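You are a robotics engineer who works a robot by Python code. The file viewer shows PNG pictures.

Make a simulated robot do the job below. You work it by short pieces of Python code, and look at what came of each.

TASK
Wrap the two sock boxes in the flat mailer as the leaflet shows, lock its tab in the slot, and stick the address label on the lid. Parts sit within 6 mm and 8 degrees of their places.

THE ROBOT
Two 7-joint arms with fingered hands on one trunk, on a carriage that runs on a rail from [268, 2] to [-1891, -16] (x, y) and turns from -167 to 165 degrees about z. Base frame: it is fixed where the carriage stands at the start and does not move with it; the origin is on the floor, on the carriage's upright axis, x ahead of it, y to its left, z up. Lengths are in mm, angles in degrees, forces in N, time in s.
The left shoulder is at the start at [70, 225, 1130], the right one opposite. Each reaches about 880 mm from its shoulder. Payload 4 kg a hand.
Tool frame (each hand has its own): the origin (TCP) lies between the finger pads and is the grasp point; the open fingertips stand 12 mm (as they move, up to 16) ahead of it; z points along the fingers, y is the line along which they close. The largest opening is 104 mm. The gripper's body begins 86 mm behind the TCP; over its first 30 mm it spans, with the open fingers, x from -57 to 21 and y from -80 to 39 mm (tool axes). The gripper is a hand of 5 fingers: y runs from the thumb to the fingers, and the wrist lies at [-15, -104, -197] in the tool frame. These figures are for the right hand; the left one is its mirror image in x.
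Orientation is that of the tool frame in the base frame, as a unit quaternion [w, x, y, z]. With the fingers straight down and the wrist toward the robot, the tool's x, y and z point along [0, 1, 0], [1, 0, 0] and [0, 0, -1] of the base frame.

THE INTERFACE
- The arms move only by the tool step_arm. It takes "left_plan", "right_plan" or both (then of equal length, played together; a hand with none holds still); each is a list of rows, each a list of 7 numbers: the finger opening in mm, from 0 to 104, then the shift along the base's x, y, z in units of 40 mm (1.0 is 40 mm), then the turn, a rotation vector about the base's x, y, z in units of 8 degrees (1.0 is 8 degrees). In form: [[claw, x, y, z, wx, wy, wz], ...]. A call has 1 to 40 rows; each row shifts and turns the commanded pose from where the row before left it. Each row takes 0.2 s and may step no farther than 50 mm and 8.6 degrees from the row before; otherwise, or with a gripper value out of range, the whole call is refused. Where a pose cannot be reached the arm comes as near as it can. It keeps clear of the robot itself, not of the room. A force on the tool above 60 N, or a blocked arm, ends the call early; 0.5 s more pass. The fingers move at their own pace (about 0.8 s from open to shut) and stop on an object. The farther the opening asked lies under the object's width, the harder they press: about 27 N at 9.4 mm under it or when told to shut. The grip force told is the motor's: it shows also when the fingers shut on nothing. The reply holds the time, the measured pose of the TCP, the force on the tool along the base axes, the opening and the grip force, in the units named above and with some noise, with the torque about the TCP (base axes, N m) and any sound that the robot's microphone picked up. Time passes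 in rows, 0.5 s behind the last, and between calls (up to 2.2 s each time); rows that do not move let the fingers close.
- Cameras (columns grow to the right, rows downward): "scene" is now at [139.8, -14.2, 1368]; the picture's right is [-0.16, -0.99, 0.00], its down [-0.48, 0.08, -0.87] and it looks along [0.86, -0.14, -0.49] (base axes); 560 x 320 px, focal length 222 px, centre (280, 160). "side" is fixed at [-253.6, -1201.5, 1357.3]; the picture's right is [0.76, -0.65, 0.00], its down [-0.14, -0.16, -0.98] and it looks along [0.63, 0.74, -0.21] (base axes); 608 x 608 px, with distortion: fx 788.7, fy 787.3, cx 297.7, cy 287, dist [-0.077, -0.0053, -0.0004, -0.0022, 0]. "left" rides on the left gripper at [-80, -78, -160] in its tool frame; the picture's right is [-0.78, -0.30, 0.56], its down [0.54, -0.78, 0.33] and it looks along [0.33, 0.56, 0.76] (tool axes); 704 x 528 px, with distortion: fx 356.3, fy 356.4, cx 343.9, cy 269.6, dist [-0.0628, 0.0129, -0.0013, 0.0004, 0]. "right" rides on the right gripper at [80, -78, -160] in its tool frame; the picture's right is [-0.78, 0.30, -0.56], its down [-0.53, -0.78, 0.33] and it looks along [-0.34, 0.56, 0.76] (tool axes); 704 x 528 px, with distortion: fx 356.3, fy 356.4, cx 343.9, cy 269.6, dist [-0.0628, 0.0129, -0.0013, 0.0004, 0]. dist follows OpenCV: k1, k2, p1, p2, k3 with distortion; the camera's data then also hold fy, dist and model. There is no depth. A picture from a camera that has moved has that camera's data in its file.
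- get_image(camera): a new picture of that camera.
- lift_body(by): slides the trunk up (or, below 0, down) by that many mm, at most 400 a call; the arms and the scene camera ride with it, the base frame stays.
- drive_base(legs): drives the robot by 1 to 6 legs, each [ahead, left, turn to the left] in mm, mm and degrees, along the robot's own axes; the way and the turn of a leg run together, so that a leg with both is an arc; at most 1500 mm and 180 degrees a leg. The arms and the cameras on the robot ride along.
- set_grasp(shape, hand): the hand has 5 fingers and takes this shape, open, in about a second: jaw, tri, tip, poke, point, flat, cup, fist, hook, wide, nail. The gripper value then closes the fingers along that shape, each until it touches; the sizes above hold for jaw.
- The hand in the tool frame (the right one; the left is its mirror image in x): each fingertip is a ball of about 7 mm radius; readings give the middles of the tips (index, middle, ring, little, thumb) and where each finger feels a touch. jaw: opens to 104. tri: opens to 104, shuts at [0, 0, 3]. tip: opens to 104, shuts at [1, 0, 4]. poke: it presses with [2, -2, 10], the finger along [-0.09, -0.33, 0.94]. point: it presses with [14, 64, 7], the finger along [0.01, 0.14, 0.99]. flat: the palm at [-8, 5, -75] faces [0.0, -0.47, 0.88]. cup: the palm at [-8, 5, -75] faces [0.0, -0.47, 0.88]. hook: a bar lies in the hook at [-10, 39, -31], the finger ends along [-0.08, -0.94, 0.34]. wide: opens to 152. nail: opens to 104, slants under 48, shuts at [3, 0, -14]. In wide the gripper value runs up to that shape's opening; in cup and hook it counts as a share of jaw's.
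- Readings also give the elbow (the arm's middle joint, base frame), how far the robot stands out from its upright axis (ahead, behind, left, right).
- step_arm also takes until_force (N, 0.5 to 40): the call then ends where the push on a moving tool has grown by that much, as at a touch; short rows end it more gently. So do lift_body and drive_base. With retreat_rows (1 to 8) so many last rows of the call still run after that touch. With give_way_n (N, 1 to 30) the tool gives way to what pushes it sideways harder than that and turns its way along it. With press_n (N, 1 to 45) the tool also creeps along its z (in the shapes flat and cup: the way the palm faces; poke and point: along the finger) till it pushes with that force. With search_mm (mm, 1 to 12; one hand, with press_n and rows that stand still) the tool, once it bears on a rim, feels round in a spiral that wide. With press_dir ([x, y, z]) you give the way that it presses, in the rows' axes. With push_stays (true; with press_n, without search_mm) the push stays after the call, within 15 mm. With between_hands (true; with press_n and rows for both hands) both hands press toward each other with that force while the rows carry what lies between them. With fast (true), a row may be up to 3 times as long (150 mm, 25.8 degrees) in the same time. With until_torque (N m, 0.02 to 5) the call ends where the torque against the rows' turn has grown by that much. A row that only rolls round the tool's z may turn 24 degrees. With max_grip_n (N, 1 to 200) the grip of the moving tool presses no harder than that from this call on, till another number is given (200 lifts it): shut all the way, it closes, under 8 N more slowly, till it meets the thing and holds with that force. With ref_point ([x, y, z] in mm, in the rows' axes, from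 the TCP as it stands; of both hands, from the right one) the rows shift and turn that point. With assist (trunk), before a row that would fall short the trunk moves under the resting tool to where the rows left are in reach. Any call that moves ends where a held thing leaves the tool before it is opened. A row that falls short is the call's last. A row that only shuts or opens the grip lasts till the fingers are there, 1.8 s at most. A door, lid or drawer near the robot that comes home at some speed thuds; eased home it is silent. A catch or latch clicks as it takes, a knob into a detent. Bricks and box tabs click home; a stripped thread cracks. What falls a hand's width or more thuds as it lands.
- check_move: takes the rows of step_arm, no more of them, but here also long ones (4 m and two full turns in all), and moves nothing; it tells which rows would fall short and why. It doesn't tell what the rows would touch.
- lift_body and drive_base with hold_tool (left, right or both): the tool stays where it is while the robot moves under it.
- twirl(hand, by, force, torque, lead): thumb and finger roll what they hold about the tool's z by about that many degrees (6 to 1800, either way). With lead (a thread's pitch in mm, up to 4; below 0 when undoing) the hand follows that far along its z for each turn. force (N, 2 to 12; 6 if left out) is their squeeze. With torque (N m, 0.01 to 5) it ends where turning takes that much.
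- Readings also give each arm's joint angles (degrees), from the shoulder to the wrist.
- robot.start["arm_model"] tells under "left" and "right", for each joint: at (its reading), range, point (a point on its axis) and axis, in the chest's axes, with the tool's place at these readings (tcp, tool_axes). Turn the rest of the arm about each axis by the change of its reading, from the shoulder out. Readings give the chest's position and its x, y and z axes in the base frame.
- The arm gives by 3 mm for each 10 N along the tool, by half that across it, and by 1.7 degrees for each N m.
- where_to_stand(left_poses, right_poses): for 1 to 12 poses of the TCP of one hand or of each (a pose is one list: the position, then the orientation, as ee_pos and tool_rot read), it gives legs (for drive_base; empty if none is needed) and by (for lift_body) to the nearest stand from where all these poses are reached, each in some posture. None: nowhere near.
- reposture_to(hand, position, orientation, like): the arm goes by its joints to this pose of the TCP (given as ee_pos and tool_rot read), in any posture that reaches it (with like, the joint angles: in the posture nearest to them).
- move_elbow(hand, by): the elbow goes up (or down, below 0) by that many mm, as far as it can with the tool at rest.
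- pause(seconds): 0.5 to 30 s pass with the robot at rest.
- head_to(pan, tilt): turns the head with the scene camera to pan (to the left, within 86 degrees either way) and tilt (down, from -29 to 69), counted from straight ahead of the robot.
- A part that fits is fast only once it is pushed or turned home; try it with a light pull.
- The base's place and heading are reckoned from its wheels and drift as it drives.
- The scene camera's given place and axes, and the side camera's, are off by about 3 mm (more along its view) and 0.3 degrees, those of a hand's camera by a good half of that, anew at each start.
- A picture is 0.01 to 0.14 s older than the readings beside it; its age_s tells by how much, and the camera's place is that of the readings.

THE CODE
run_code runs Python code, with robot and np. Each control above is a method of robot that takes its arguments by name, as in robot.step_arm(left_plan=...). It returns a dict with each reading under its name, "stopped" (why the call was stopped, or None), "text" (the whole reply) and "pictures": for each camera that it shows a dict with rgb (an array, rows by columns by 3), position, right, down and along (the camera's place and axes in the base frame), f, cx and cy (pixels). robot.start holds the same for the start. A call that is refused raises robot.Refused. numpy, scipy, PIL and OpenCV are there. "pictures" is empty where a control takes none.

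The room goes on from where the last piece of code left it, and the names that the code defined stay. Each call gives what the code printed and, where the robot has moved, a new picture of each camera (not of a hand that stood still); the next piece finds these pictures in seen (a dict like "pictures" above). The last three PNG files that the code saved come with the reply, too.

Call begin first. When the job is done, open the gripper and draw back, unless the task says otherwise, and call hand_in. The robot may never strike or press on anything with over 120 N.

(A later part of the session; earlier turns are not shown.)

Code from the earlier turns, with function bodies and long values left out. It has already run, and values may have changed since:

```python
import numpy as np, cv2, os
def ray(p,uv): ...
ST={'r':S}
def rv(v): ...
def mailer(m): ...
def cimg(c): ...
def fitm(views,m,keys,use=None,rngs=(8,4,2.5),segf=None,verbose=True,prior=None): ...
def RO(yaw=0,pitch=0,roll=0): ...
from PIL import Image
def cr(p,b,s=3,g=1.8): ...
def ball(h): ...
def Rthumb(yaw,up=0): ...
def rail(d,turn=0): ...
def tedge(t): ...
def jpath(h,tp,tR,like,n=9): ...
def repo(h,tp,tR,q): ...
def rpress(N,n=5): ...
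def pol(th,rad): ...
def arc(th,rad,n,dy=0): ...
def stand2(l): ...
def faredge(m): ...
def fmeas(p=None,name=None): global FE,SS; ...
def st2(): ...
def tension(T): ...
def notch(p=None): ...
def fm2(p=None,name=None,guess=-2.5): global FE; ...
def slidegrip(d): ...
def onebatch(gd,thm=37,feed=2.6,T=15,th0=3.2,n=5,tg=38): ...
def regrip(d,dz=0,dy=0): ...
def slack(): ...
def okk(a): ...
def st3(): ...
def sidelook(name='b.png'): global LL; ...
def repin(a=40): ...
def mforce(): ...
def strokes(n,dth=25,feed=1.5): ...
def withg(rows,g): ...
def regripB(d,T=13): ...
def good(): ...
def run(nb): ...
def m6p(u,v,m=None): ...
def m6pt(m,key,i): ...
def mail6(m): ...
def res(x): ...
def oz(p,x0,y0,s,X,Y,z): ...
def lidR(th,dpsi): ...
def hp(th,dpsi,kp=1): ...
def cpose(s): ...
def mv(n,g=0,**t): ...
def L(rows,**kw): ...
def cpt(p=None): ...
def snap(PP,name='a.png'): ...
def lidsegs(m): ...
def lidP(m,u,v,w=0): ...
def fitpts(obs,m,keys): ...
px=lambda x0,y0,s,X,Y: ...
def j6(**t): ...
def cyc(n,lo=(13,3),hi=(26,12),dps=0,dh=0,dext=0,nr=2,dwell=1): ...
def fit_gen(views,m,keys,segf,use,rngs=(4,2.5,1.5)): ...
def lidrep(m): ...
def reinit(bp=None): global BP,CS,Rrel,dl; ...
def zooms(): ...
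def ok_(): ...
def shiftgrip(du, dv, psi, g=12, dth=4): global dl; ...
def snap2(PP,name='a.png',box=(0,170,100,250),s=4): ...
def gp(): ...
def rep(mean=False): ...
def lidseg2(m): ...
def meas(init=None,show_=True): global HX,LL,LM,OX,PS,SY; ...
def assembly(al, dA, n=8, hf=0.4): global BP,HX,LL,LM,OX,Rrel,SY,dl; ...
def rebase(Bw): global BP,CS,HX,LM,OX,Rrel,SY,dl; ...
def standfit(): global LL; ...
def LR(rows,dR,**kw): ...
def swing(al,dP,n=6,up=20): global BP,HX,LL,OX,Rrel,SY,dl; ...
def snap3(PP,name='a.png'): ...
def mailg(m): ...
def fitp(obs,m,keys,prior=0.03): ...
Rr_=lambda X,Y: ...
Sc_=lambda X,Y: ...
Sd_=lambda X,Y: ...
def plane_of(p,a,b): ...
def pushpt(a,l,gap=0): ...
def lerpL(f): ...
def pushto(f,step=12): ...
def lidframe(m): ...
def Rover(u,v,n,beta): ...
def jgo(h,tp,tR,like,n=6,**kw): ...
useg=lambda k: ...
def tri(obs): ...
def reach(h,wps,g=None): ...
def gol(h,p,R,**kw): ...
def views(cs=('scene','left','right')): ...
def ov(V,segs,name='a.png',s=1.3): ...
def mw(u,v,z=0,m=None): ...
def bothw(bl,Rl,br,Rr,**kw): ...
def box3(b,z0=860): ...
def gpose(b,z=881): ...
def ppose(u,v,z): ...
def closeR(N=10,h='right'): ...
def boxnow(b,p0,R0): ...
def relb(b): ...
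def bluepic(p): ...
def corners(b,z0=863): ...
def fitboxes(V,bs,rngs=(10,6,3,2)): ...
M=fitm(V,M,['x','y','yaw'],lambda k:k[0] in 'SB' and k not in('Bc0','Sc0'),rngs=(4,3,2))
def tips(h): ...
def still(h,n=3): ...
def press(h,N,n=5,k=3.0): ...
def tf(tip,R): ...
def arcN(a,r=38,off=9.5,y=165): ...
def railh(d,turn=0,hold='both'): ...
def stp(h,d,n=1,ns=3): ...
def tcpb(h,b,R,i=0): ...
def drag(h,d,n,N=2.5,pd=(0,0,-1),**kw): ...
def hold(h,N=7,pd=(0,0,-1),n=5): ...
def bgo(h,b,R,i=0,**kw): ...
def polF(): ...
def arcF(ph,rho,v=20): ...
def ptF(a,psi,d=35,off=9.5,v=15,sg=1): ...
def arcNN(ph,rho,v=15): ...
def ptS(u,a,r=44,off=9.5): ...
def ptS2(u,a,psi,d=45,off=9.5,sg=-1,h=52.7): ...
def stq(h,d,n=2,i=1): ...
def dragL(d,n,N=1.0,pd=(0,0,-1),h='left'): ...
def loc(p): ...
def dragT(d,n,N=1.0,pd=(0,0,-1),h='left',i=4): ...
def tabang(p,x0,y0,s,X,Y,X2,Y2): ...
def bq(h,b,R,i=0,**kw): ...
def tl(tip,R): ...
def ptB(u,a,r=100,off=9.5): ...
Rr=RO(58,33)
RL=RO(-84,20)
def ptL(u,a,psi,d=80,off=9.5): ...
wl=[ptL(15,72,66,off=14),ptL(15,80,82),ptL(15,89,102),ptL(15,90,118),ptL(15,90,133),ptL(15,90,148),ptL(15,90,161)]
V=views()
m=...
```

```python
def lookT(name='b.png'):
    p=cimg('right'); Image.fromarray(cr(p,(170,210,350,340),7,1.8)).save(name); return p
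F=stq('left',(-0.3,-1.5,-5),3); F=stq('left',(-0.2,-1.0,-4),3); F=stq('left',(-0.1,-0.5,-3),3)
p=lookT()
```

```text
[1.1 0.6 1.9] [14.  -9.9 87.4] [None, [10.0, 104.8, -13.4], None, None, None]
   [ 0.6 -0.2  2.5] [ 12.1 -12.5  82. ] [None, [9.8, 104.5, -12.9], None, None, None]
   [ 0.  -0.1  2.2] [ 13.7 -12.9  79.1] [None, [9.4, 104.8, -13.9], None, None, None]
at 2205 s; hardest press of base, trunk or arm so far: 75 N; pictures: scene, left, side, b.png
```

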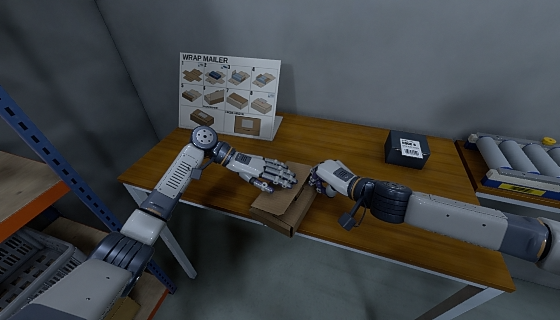

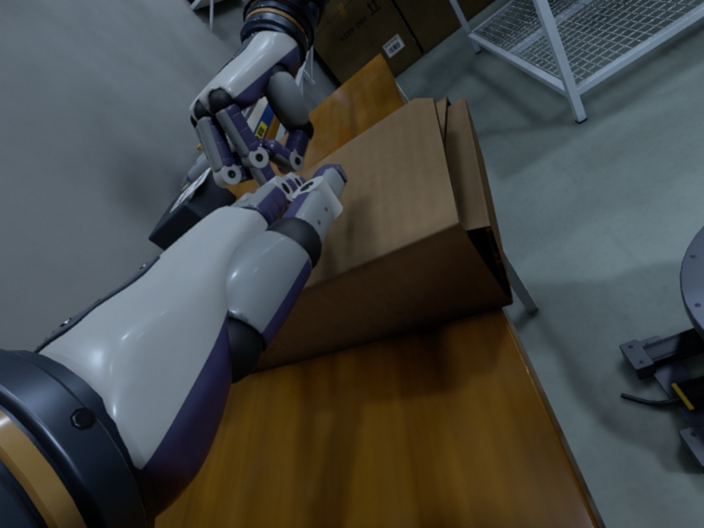

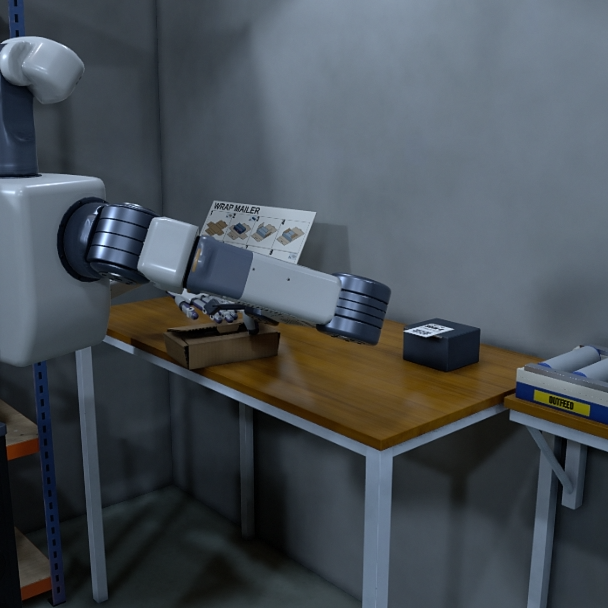

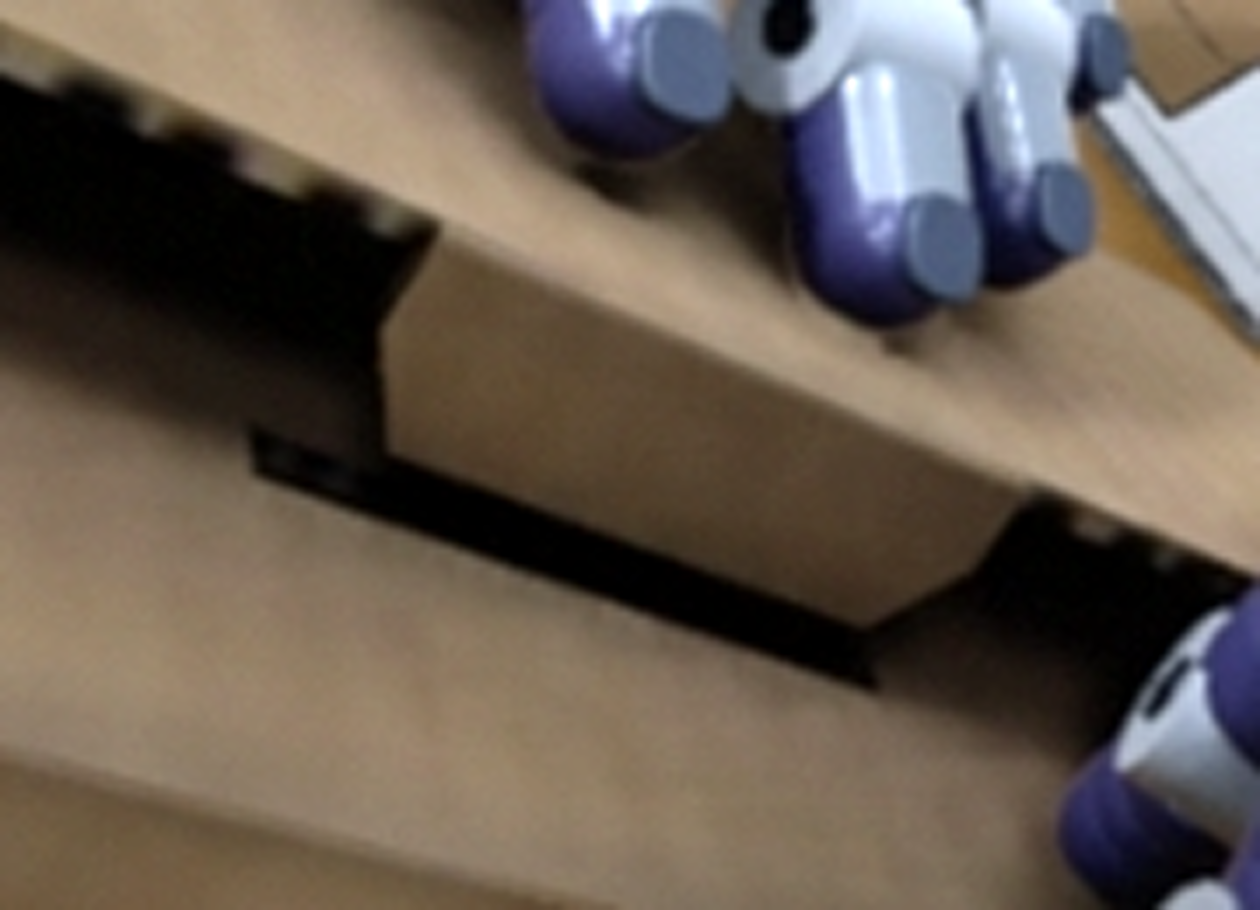

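```python
def lray(p,uv):
    o,d=ray(p,uv); Rm=rv([0,0,-M['yaw']]); return Rm@(o-mw(0,0,0)),Rm@d
def atz(p,X,Y,z,x0=170,y0=210,s=7):
    o,d=lray(p,px(x0,y0,s,X,Y)); return (o+d*(z-o[2])/d[2]).round(1)
def atu(p,X,Y,u,x0=170,y0=210,s=7):
    o,d=lray(p,px(x0,y0,s,X,Y)); return (o+d*(u-o[0])/d[0]).round(1)
zs=54
sl=[atz(p,*q,zs) for q in((255,472),(250,425),(880,690))]; print(sl)
uc=(sl[0][0]+sl[2][0])/2
for z in(54,56,58,60): a,b=atz(p,388,453,z),atz(p,866,626,z); print(z,a,b,'centre off',round((a[0]+b[0])/2-uc,1))
F=stq('left',(0,-0.3,-3.5),3)
p=lookT()
```

```text
[array([-26. , -30.1,  54. ]), array([-26.1, -25.2,  54. ]), array([ 27.4, -29.9,  54. ])]
54 [-15.4 -22.5  54. ] [ 28.2 -22.   54. ] centre off 5.7
56 [-16.8 -25.5  56. ] [ 25.9 -25.   56. ] centre off 3.8
58 [-18.3 -28.4  58. ] [ 23.5 -27.9  58. ] centre off 1.9
60 [-19.7 -31.4  60. ] [ 21.2 -30.9  60. ] centre off 0.1
   [0.1 0.6 1.8] [ 11.3 -12.5  76. ] [[-12.1, 95.3, -18.1], [10.0, 105.8, -14.8], None, None, None]
at 2207 s; hardest press of base, trunk or arm so far: 75 N; pictures: scene, left, side, b.png
```

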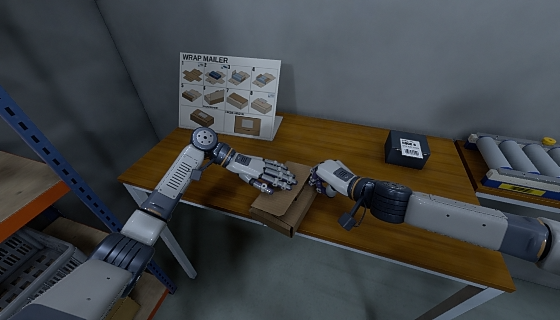

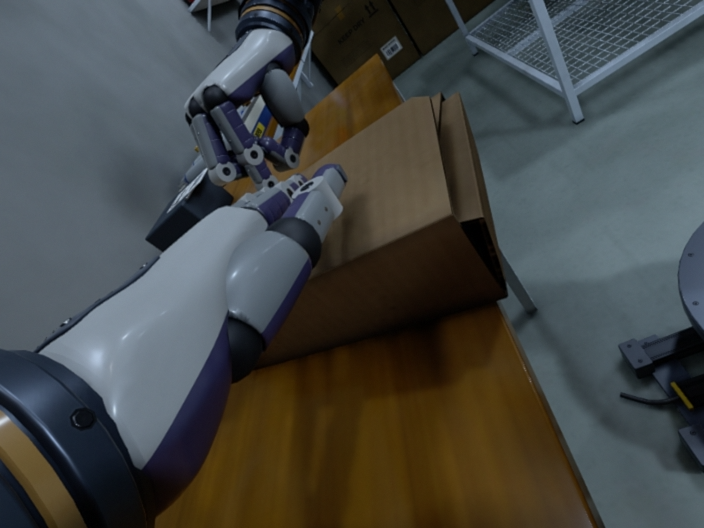

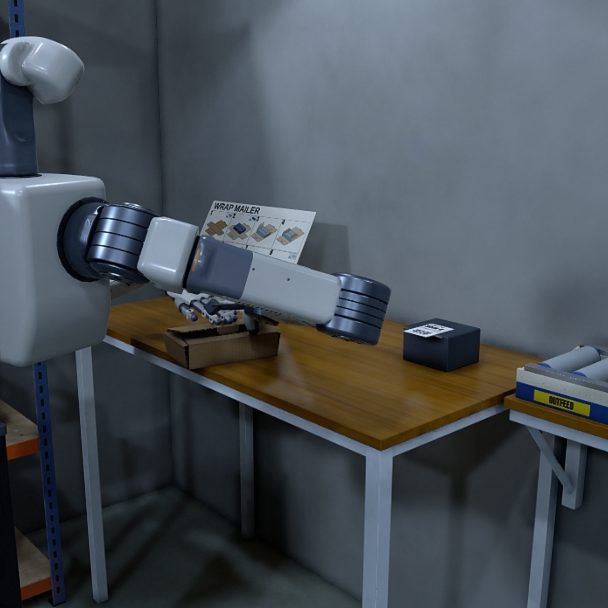

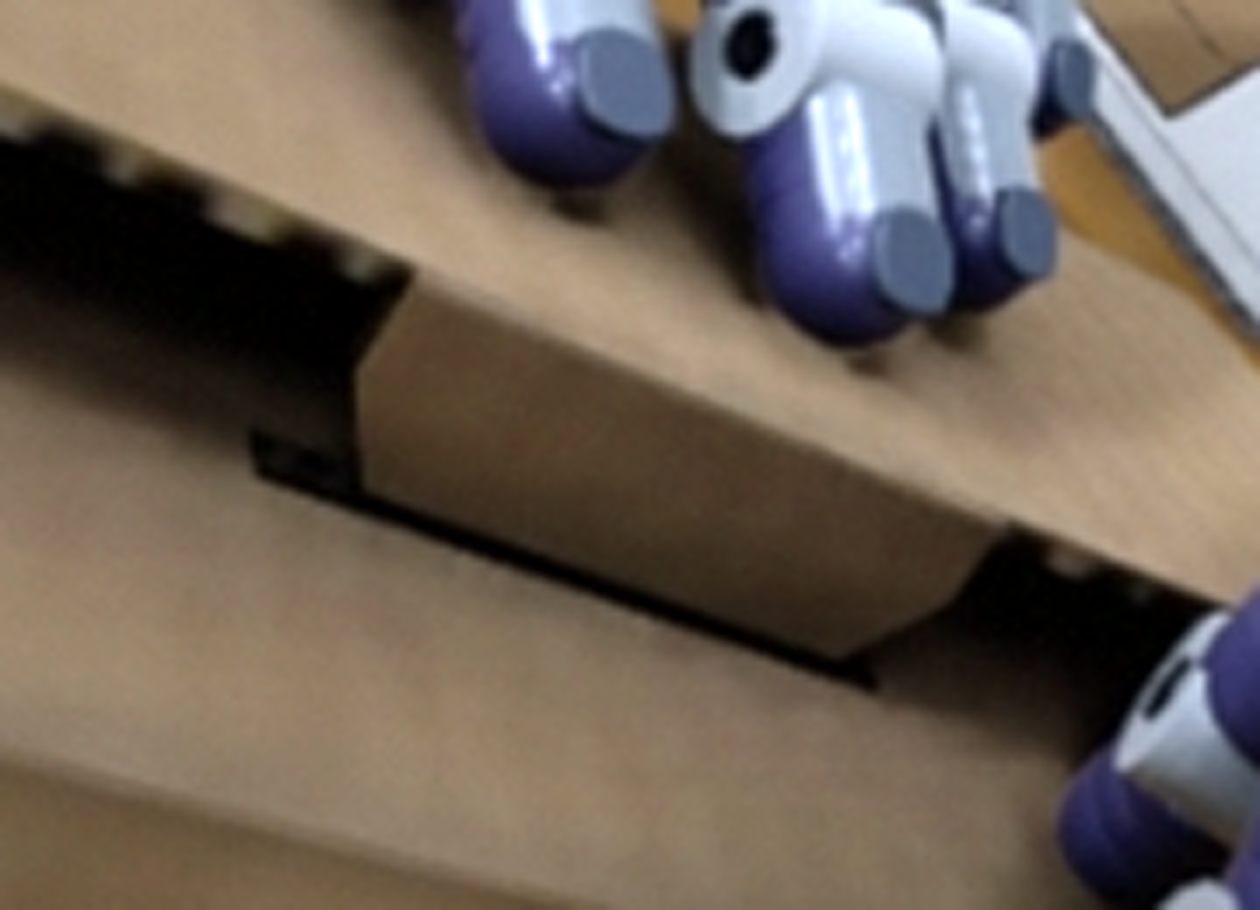

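```python
def tabrel(p,A,B,S0=(255,472),S1=(880,690)):
    s0,s1=atz(p,*S0,zs),atz(p,*S1,zs); uc=(s0[0]+s1[0])/2
    zz=np.arange(50,66,.25); e=[abs((atz(p,*A,z)[0]+atz(p,*B,z)[0])/2-uc) for z in zz]; z=zz[int(np.argmin(e))]
    print('tab tip height over flap %.1f, outer face from slot outer edge %.1f (want +1)'%(z-zs,(atz(p,*A,z)[1]+atz(p,*B,z)[1])/2-(s0[1]+s1[1])/2))
tabrel(p,(362,490),(838,657))
dv=rv([0,0,M['yaw']])@np.array([0,1.,0])
F=stq('left',dv*2.5+[0,0,-1],3)
p=lookT()
```

```text
tab tip height over flap 2.5, outer face from slot outer edge -1.2 (want +1)
   [-0.2 -0.5  1.9] [ 12.6 -10.9  73. ] [None, [9.9, 105.3, -14.4], None, None, None]
at 2209 s; hardest press of base, trunk or arm so far: 75 N; pictures: scene, left, side, b.png
```

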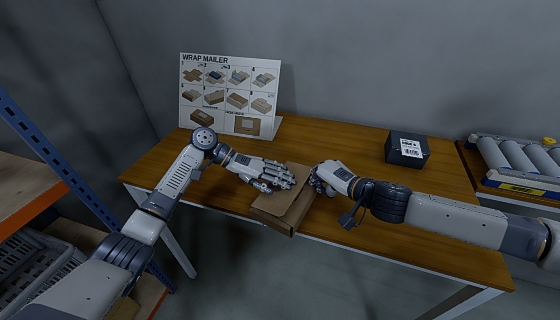

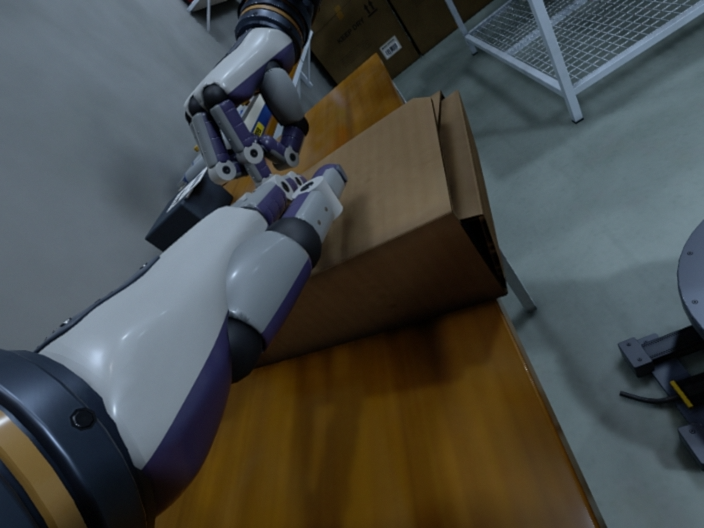

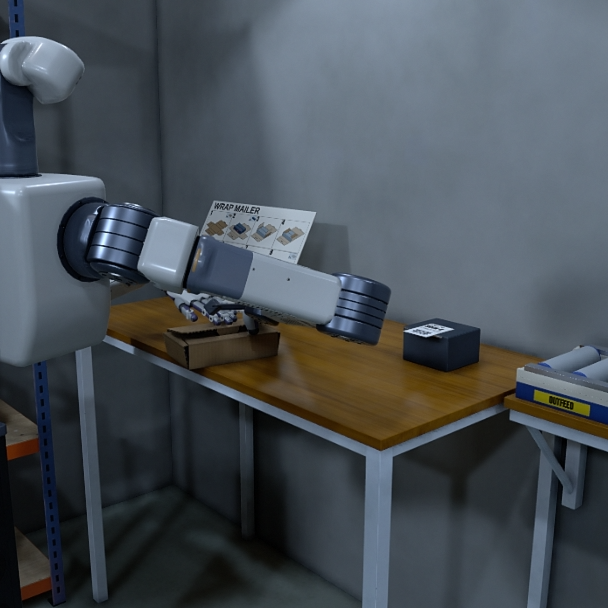

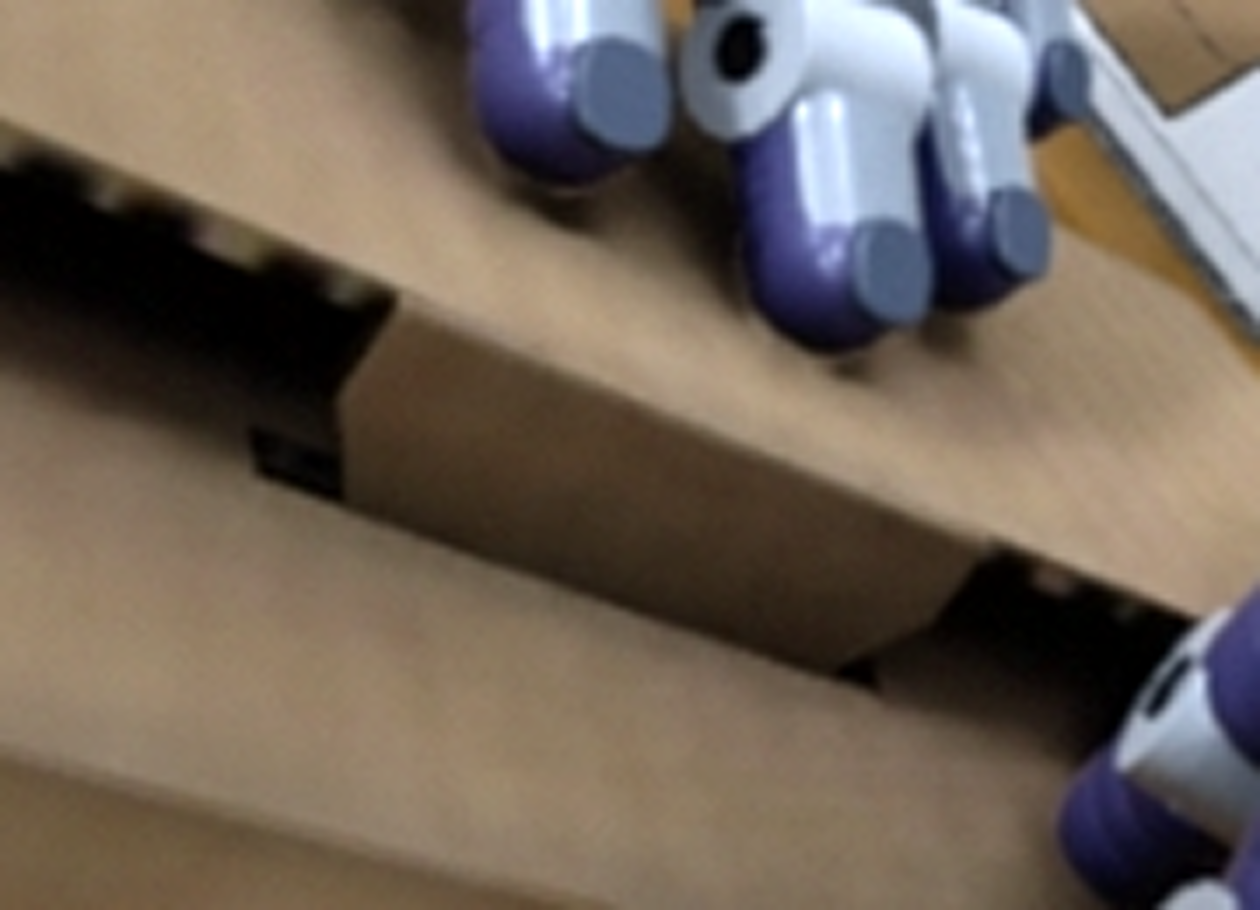

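```python
tabrel(p,(343,503),(822,673))
F=stq('left',dv*2.0+[0,0,-1.0],3); F=stq('left',dv*0.5+[0,0,-2.0],3)
p=lookT()
```

```text
tab tip height over flap 0.2, outer face from slot outer edge -0.5 (want +1)
   [-0.1 -0.2  2.3] [12.  -6.4 73.9] [None, [9.9, 104.7, -14.1], None, None, None]
   [-0.   0.4  2.1] [12.5 -7.  74.2] [[-12.6, 94.9, -19.0], [11.3, 105.3, -16.0], None, None, None]
at 2214 s; hardest press of base, trunk or arm so far: 75 N; pictures: scene, left, side, b.png
```

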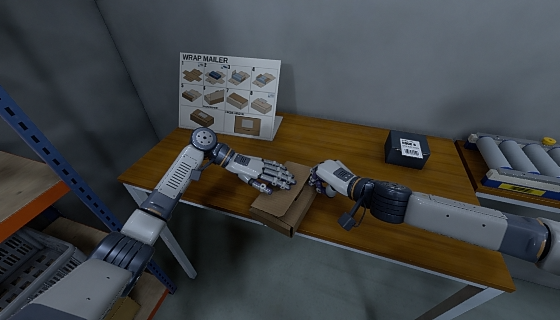

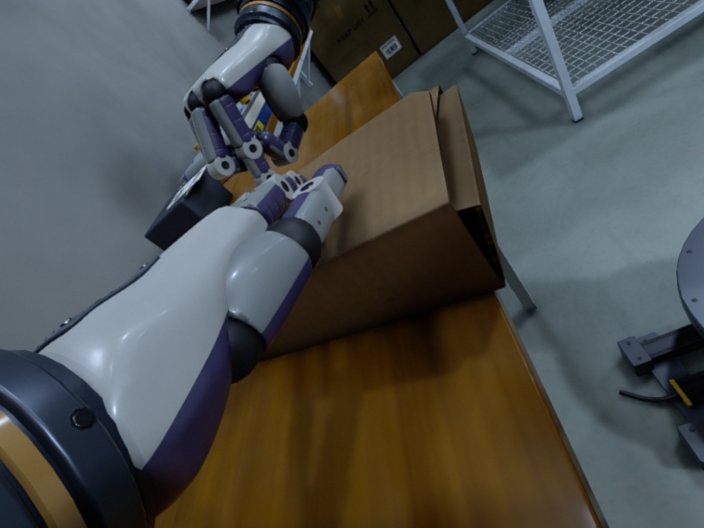

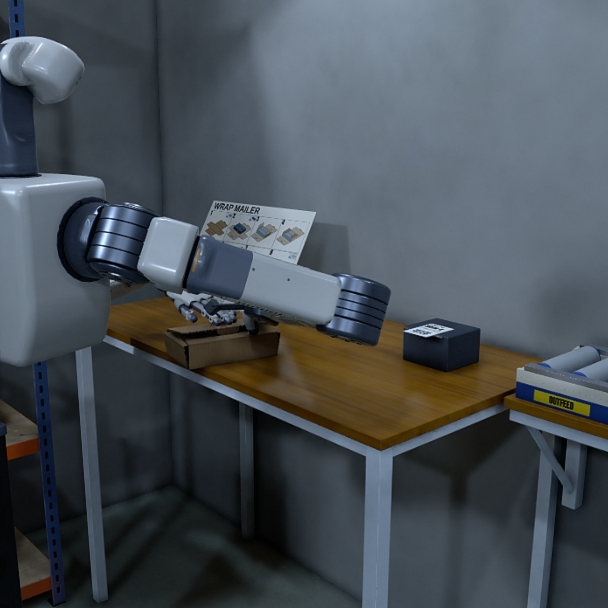

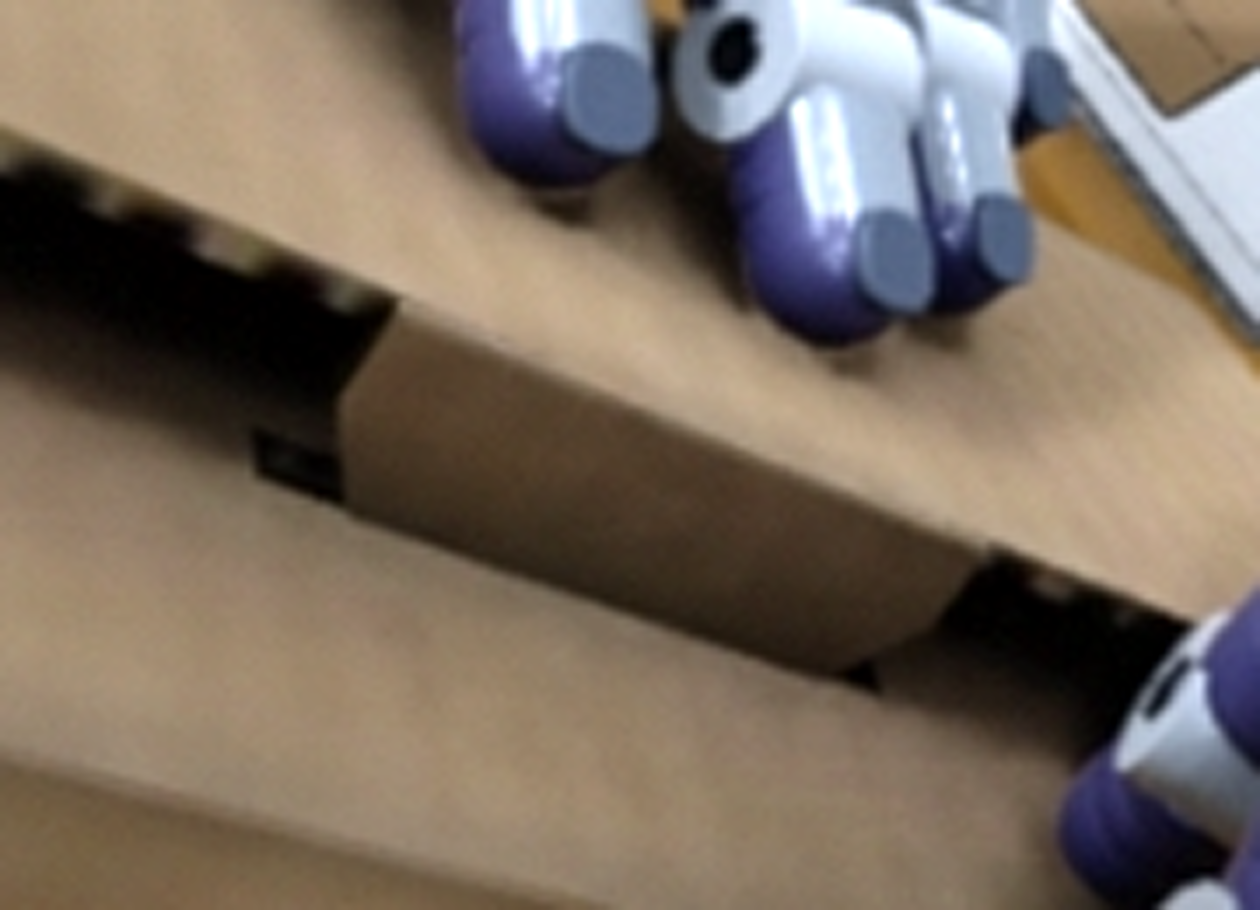

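```python
import inspect
p=lookT('b.png'); Image.fromarray(p['rgb']).save('a.png')
pl=cimg('left'); Image.fromarray(pl['rgb']).save('c.png')
print(loc(p['position']), loc(pl['position']))
print([loc(t) for t in tips('left')])
```

```text
[ -86.  -165.3  150.7] [-136.8  176.5  141.4]
[array([-13.2,  -1.4,  73.7]), array([12.5, -7. , 74.2]), array([30. ,  8.4, 73.4]), array([44.6, 40. , 76.6]), array([-53.2,  33. ,  79.8])]
at 2214 s; hardest press of base, trunk or arm so far: 75 N; pictures: b.png, a.png, c.png
```

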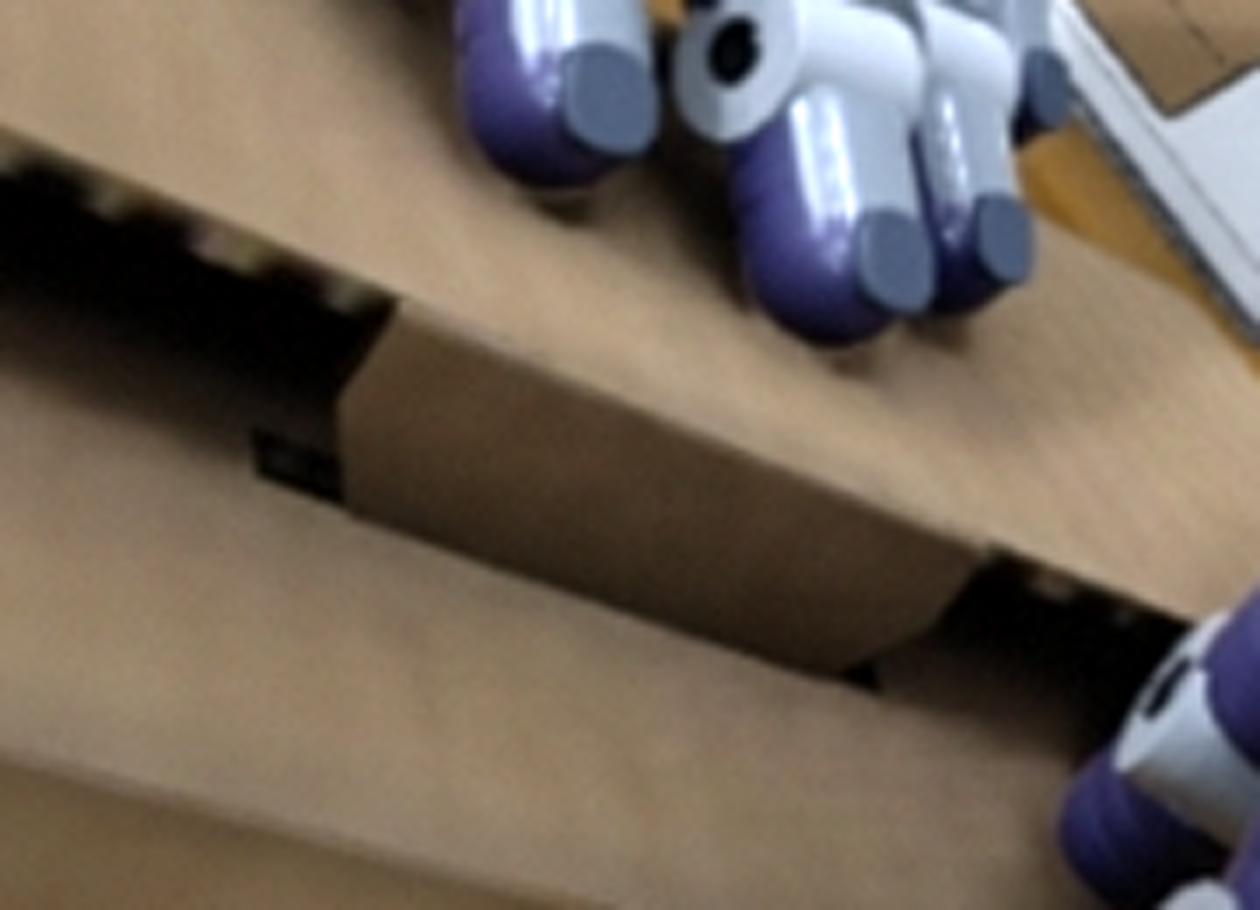

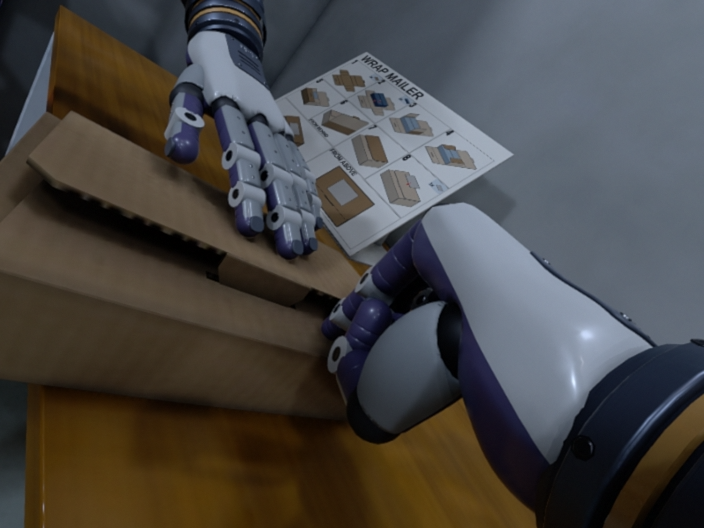

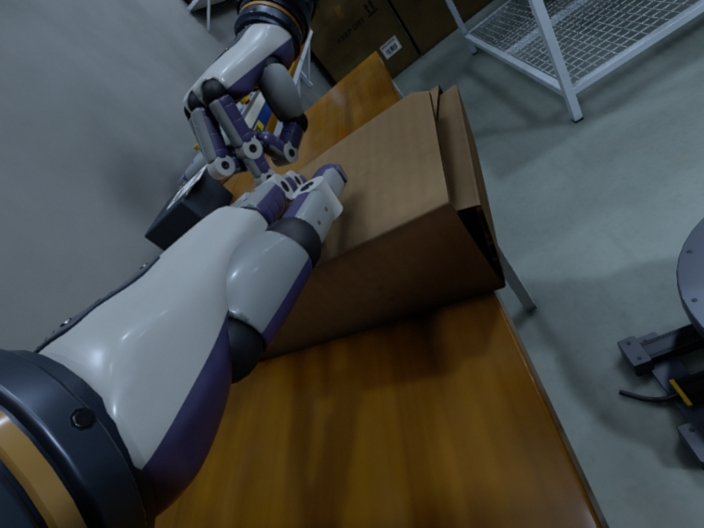

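```python
ims=[]
for k in range(3):
    F=stq('left',np.array([0,0,-2.0])+dv*0.7)
    p=cimg('right'); ims.append(cr(p,(170,210,350,340),3.5,1.8)); print(ST['r'].get('sound'), [k for k in ST['r'] if 'soun' in k or 'hear' in k])
    if F[2]>6: break
Image.fromarray(np.hstack(ims)).save('a.png'); p=lookT()
```

```text
[-0.1 -0.9  5. ] [12.9 -7.5 71.5] [None, [10.3, 105.6, -16.0], None, None, None]
None ['heard']
   [ 0.3 -0.3  7.3] [10.6 -6.3 73.6] [[-12.3, 95.1, -18.6], [11.0, 105.3, -15.3], None, None, None]
None ['heard']
at 2218 s; hardest press of base, trunk or arm so far: 75 N; pictures: scene, side, a.png, b.png
```

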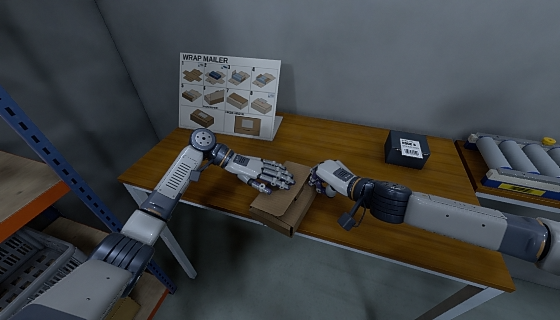

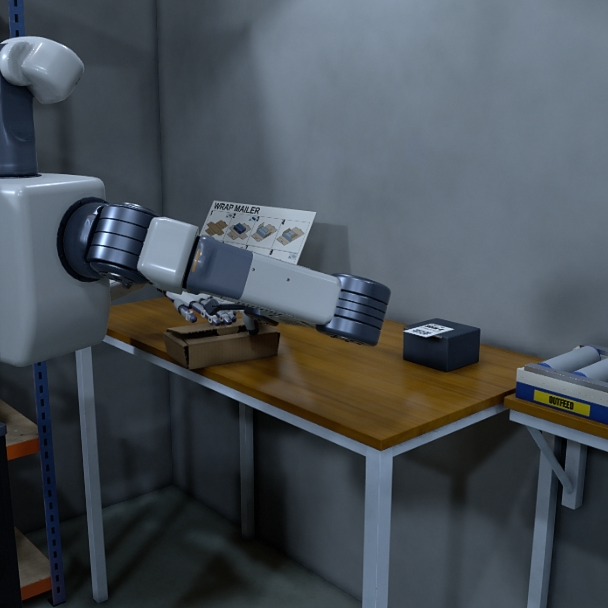

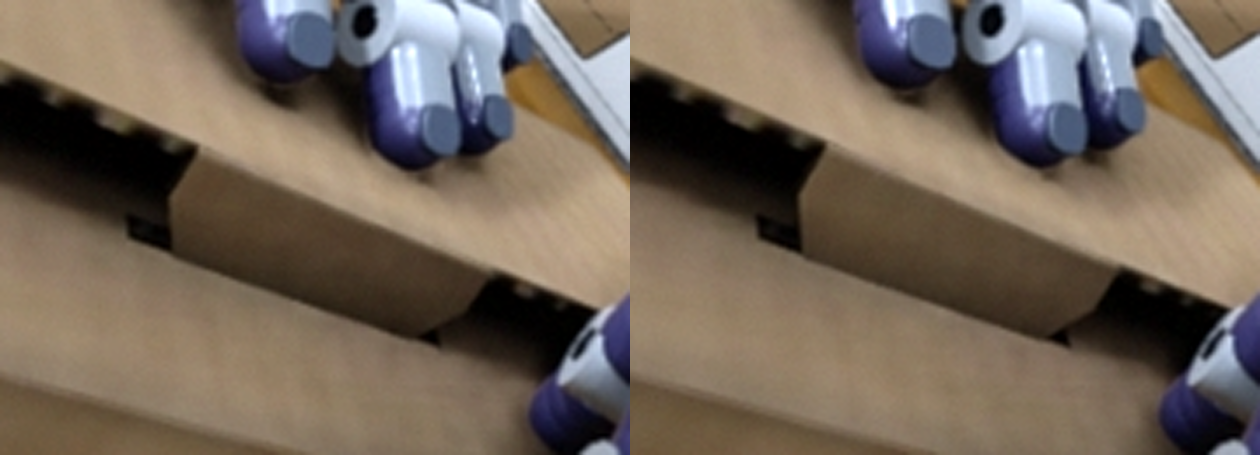

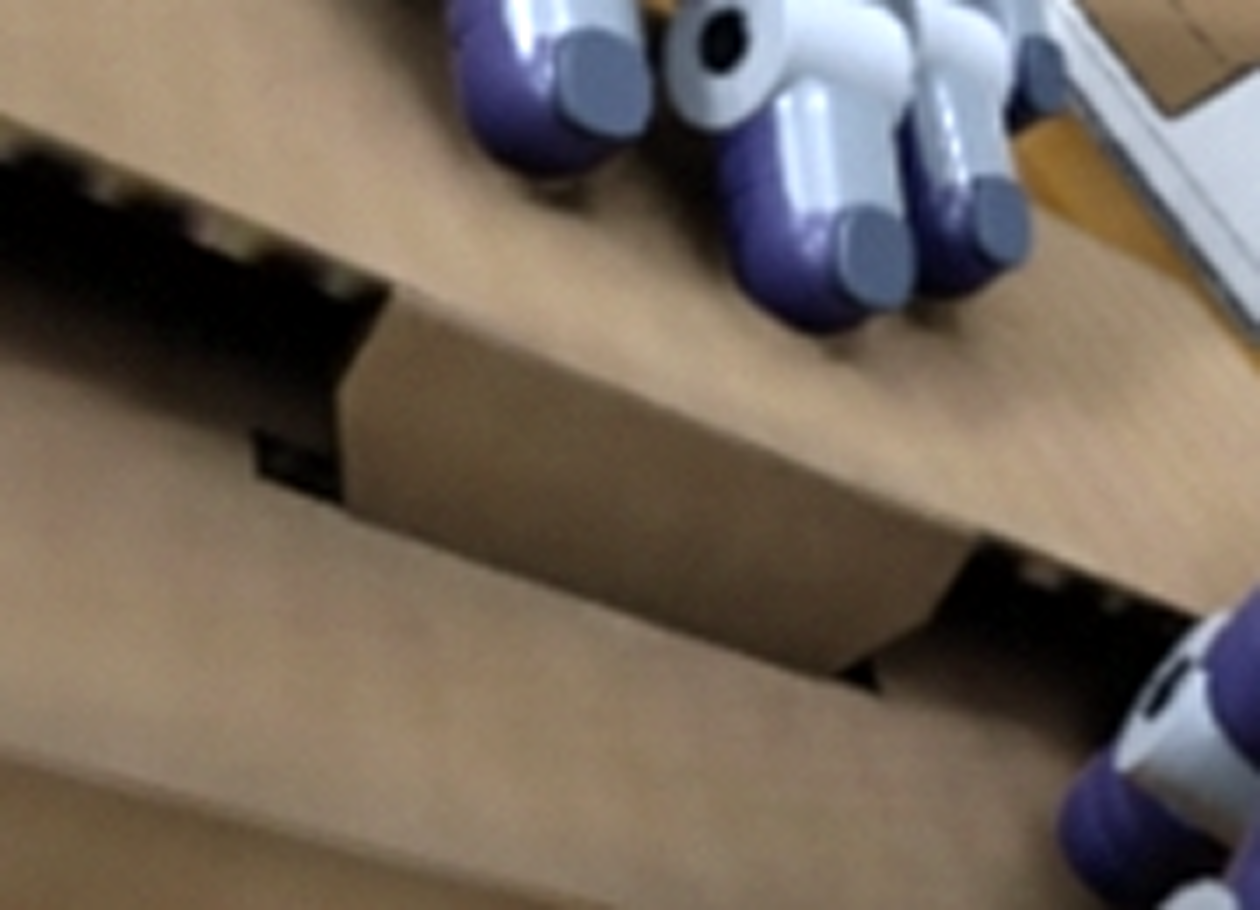

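```python
ims=[]
for k in range(3):
    F=stq('left',np.array([0,0,-(-2.5)])+dv*0.3)
    p=cimg('right'); ims.append(cr(p,(170,210,350,340),3.5,1.8)); print(ST['r'].get('heard'))
Image.fromarray(np.hstack(ims)).save('a.png'); p=lookT()
```

```text
[0.4 0.3 6.1] [13.2 -5.  72.3] [None, [10.7, 105.5, -14.0], None, None, None]
thud
   [-0.2 -0.3  4.2] [12.1 -5.3 71.5] [None, [10.2, 104.5, -13.7], None, None, None]
thud
   [ 0.1 -0.   2.2] [10.9 -5.4 72.9] [None, [10.6, 103.4, -12.9], None, None, None]
thud
at 2223 s; hardest press of base, trunk or arm so far: 75 N; pictures: scene, left, side, a.png, b.png
```

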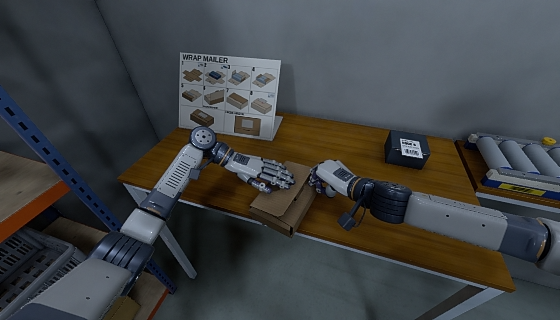

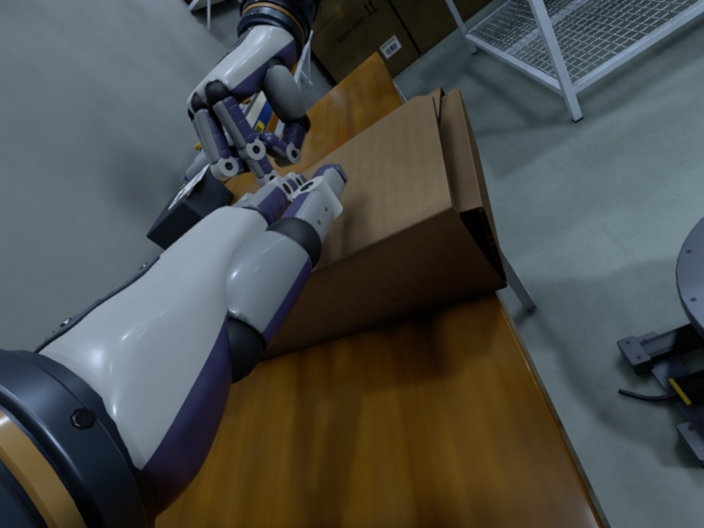

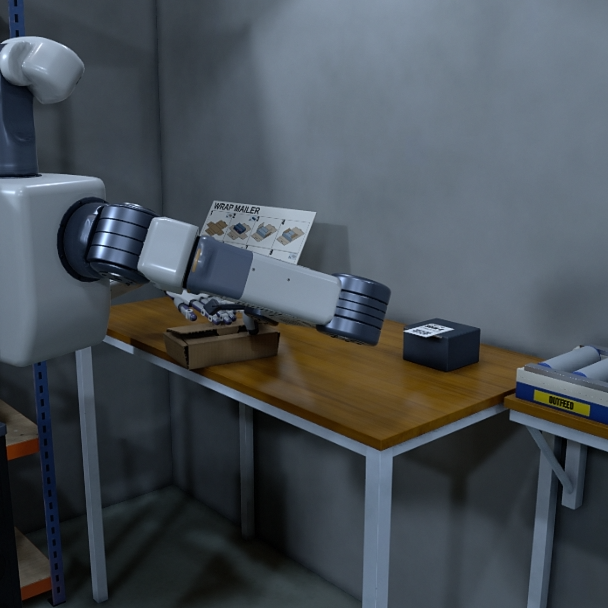

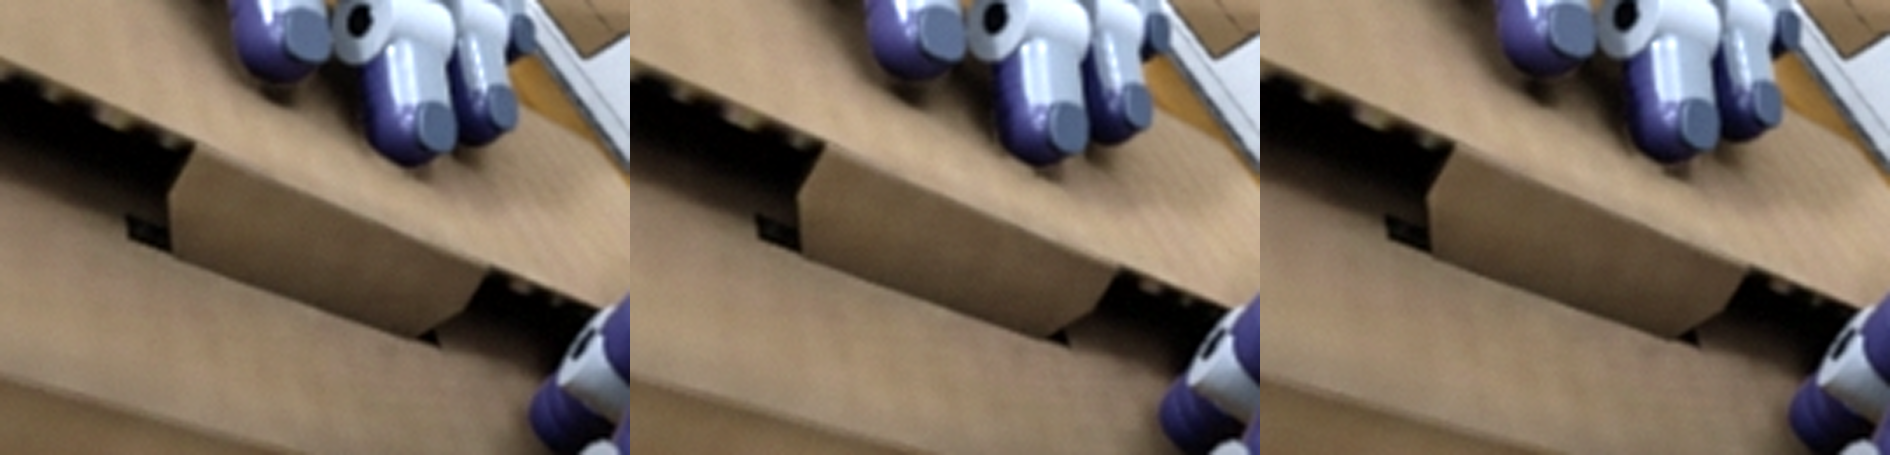

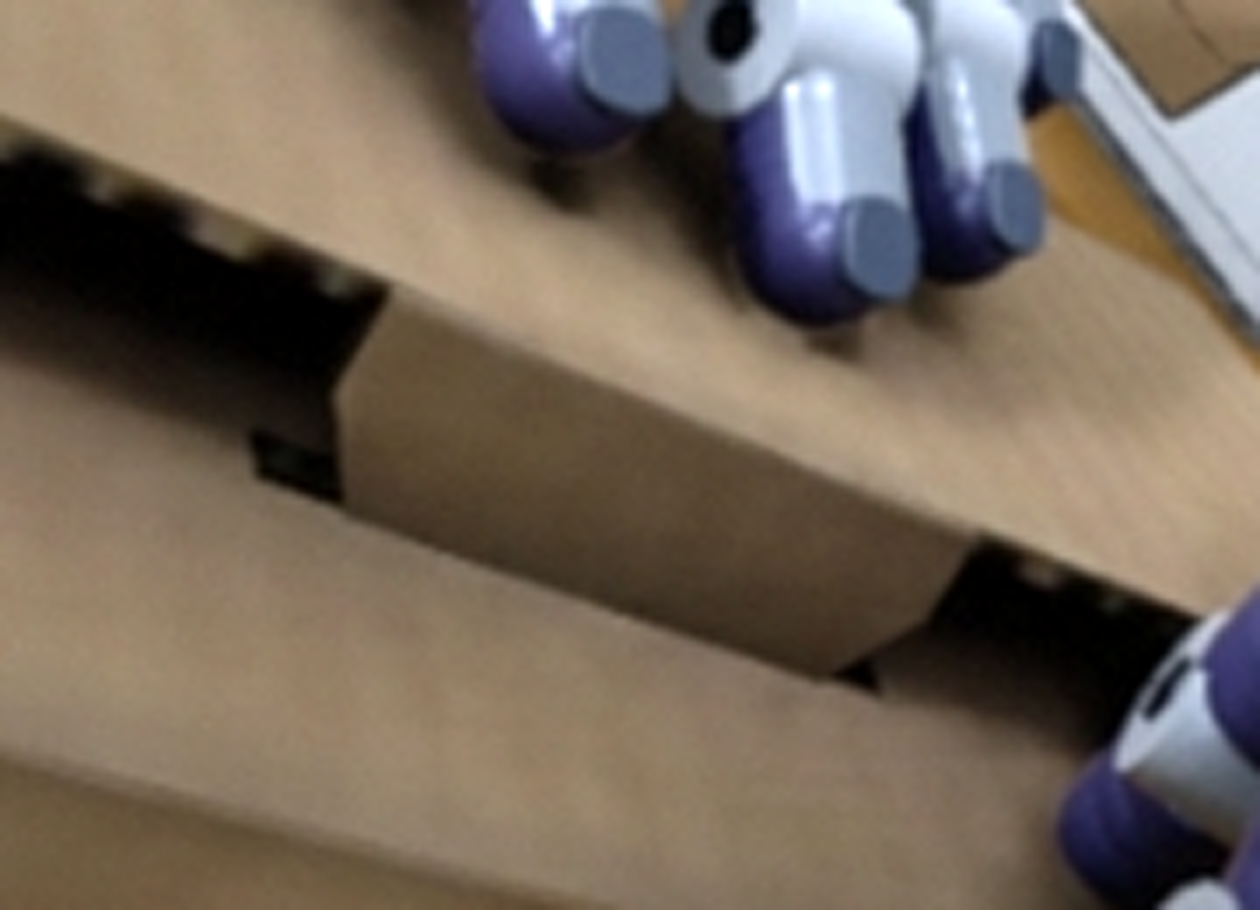

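```python
print('heard' in ST['r']['text'])
ST['r'].pop('heard',None)
ims=[]
for k in range(3):
    F=stq('left',np.array([0,0,1.5])+dv*0.4)
    p=cimg('right'); ims.append(cr(p,(170,210,350,340),3.5,1.8)); print(ST['r'].get('heard'))
Image.fromarray(np.hstack(ims)).save('a.png'); p=lookT()
```

```text
False
   [-0.2  0.3  1.4] [12.2 -5.1 75.4] [None, [10.1, 104.9, -13.8], None, None, None]
None
   [-0.4  0.   1.1] [12.6 -6.6 79.2] [None, [9.6, 106.1, -14.4], None, None, None]
None
   [0.2 0.4 1.1] [11.1 -4.5 78.6] [None, [11.3, 104.7, -14.4], None, None, None]
None
at 2228 s; hardest press of base, trunk or arm so far: 75 N; pictures: scene, left, side, a.png, b.png
```

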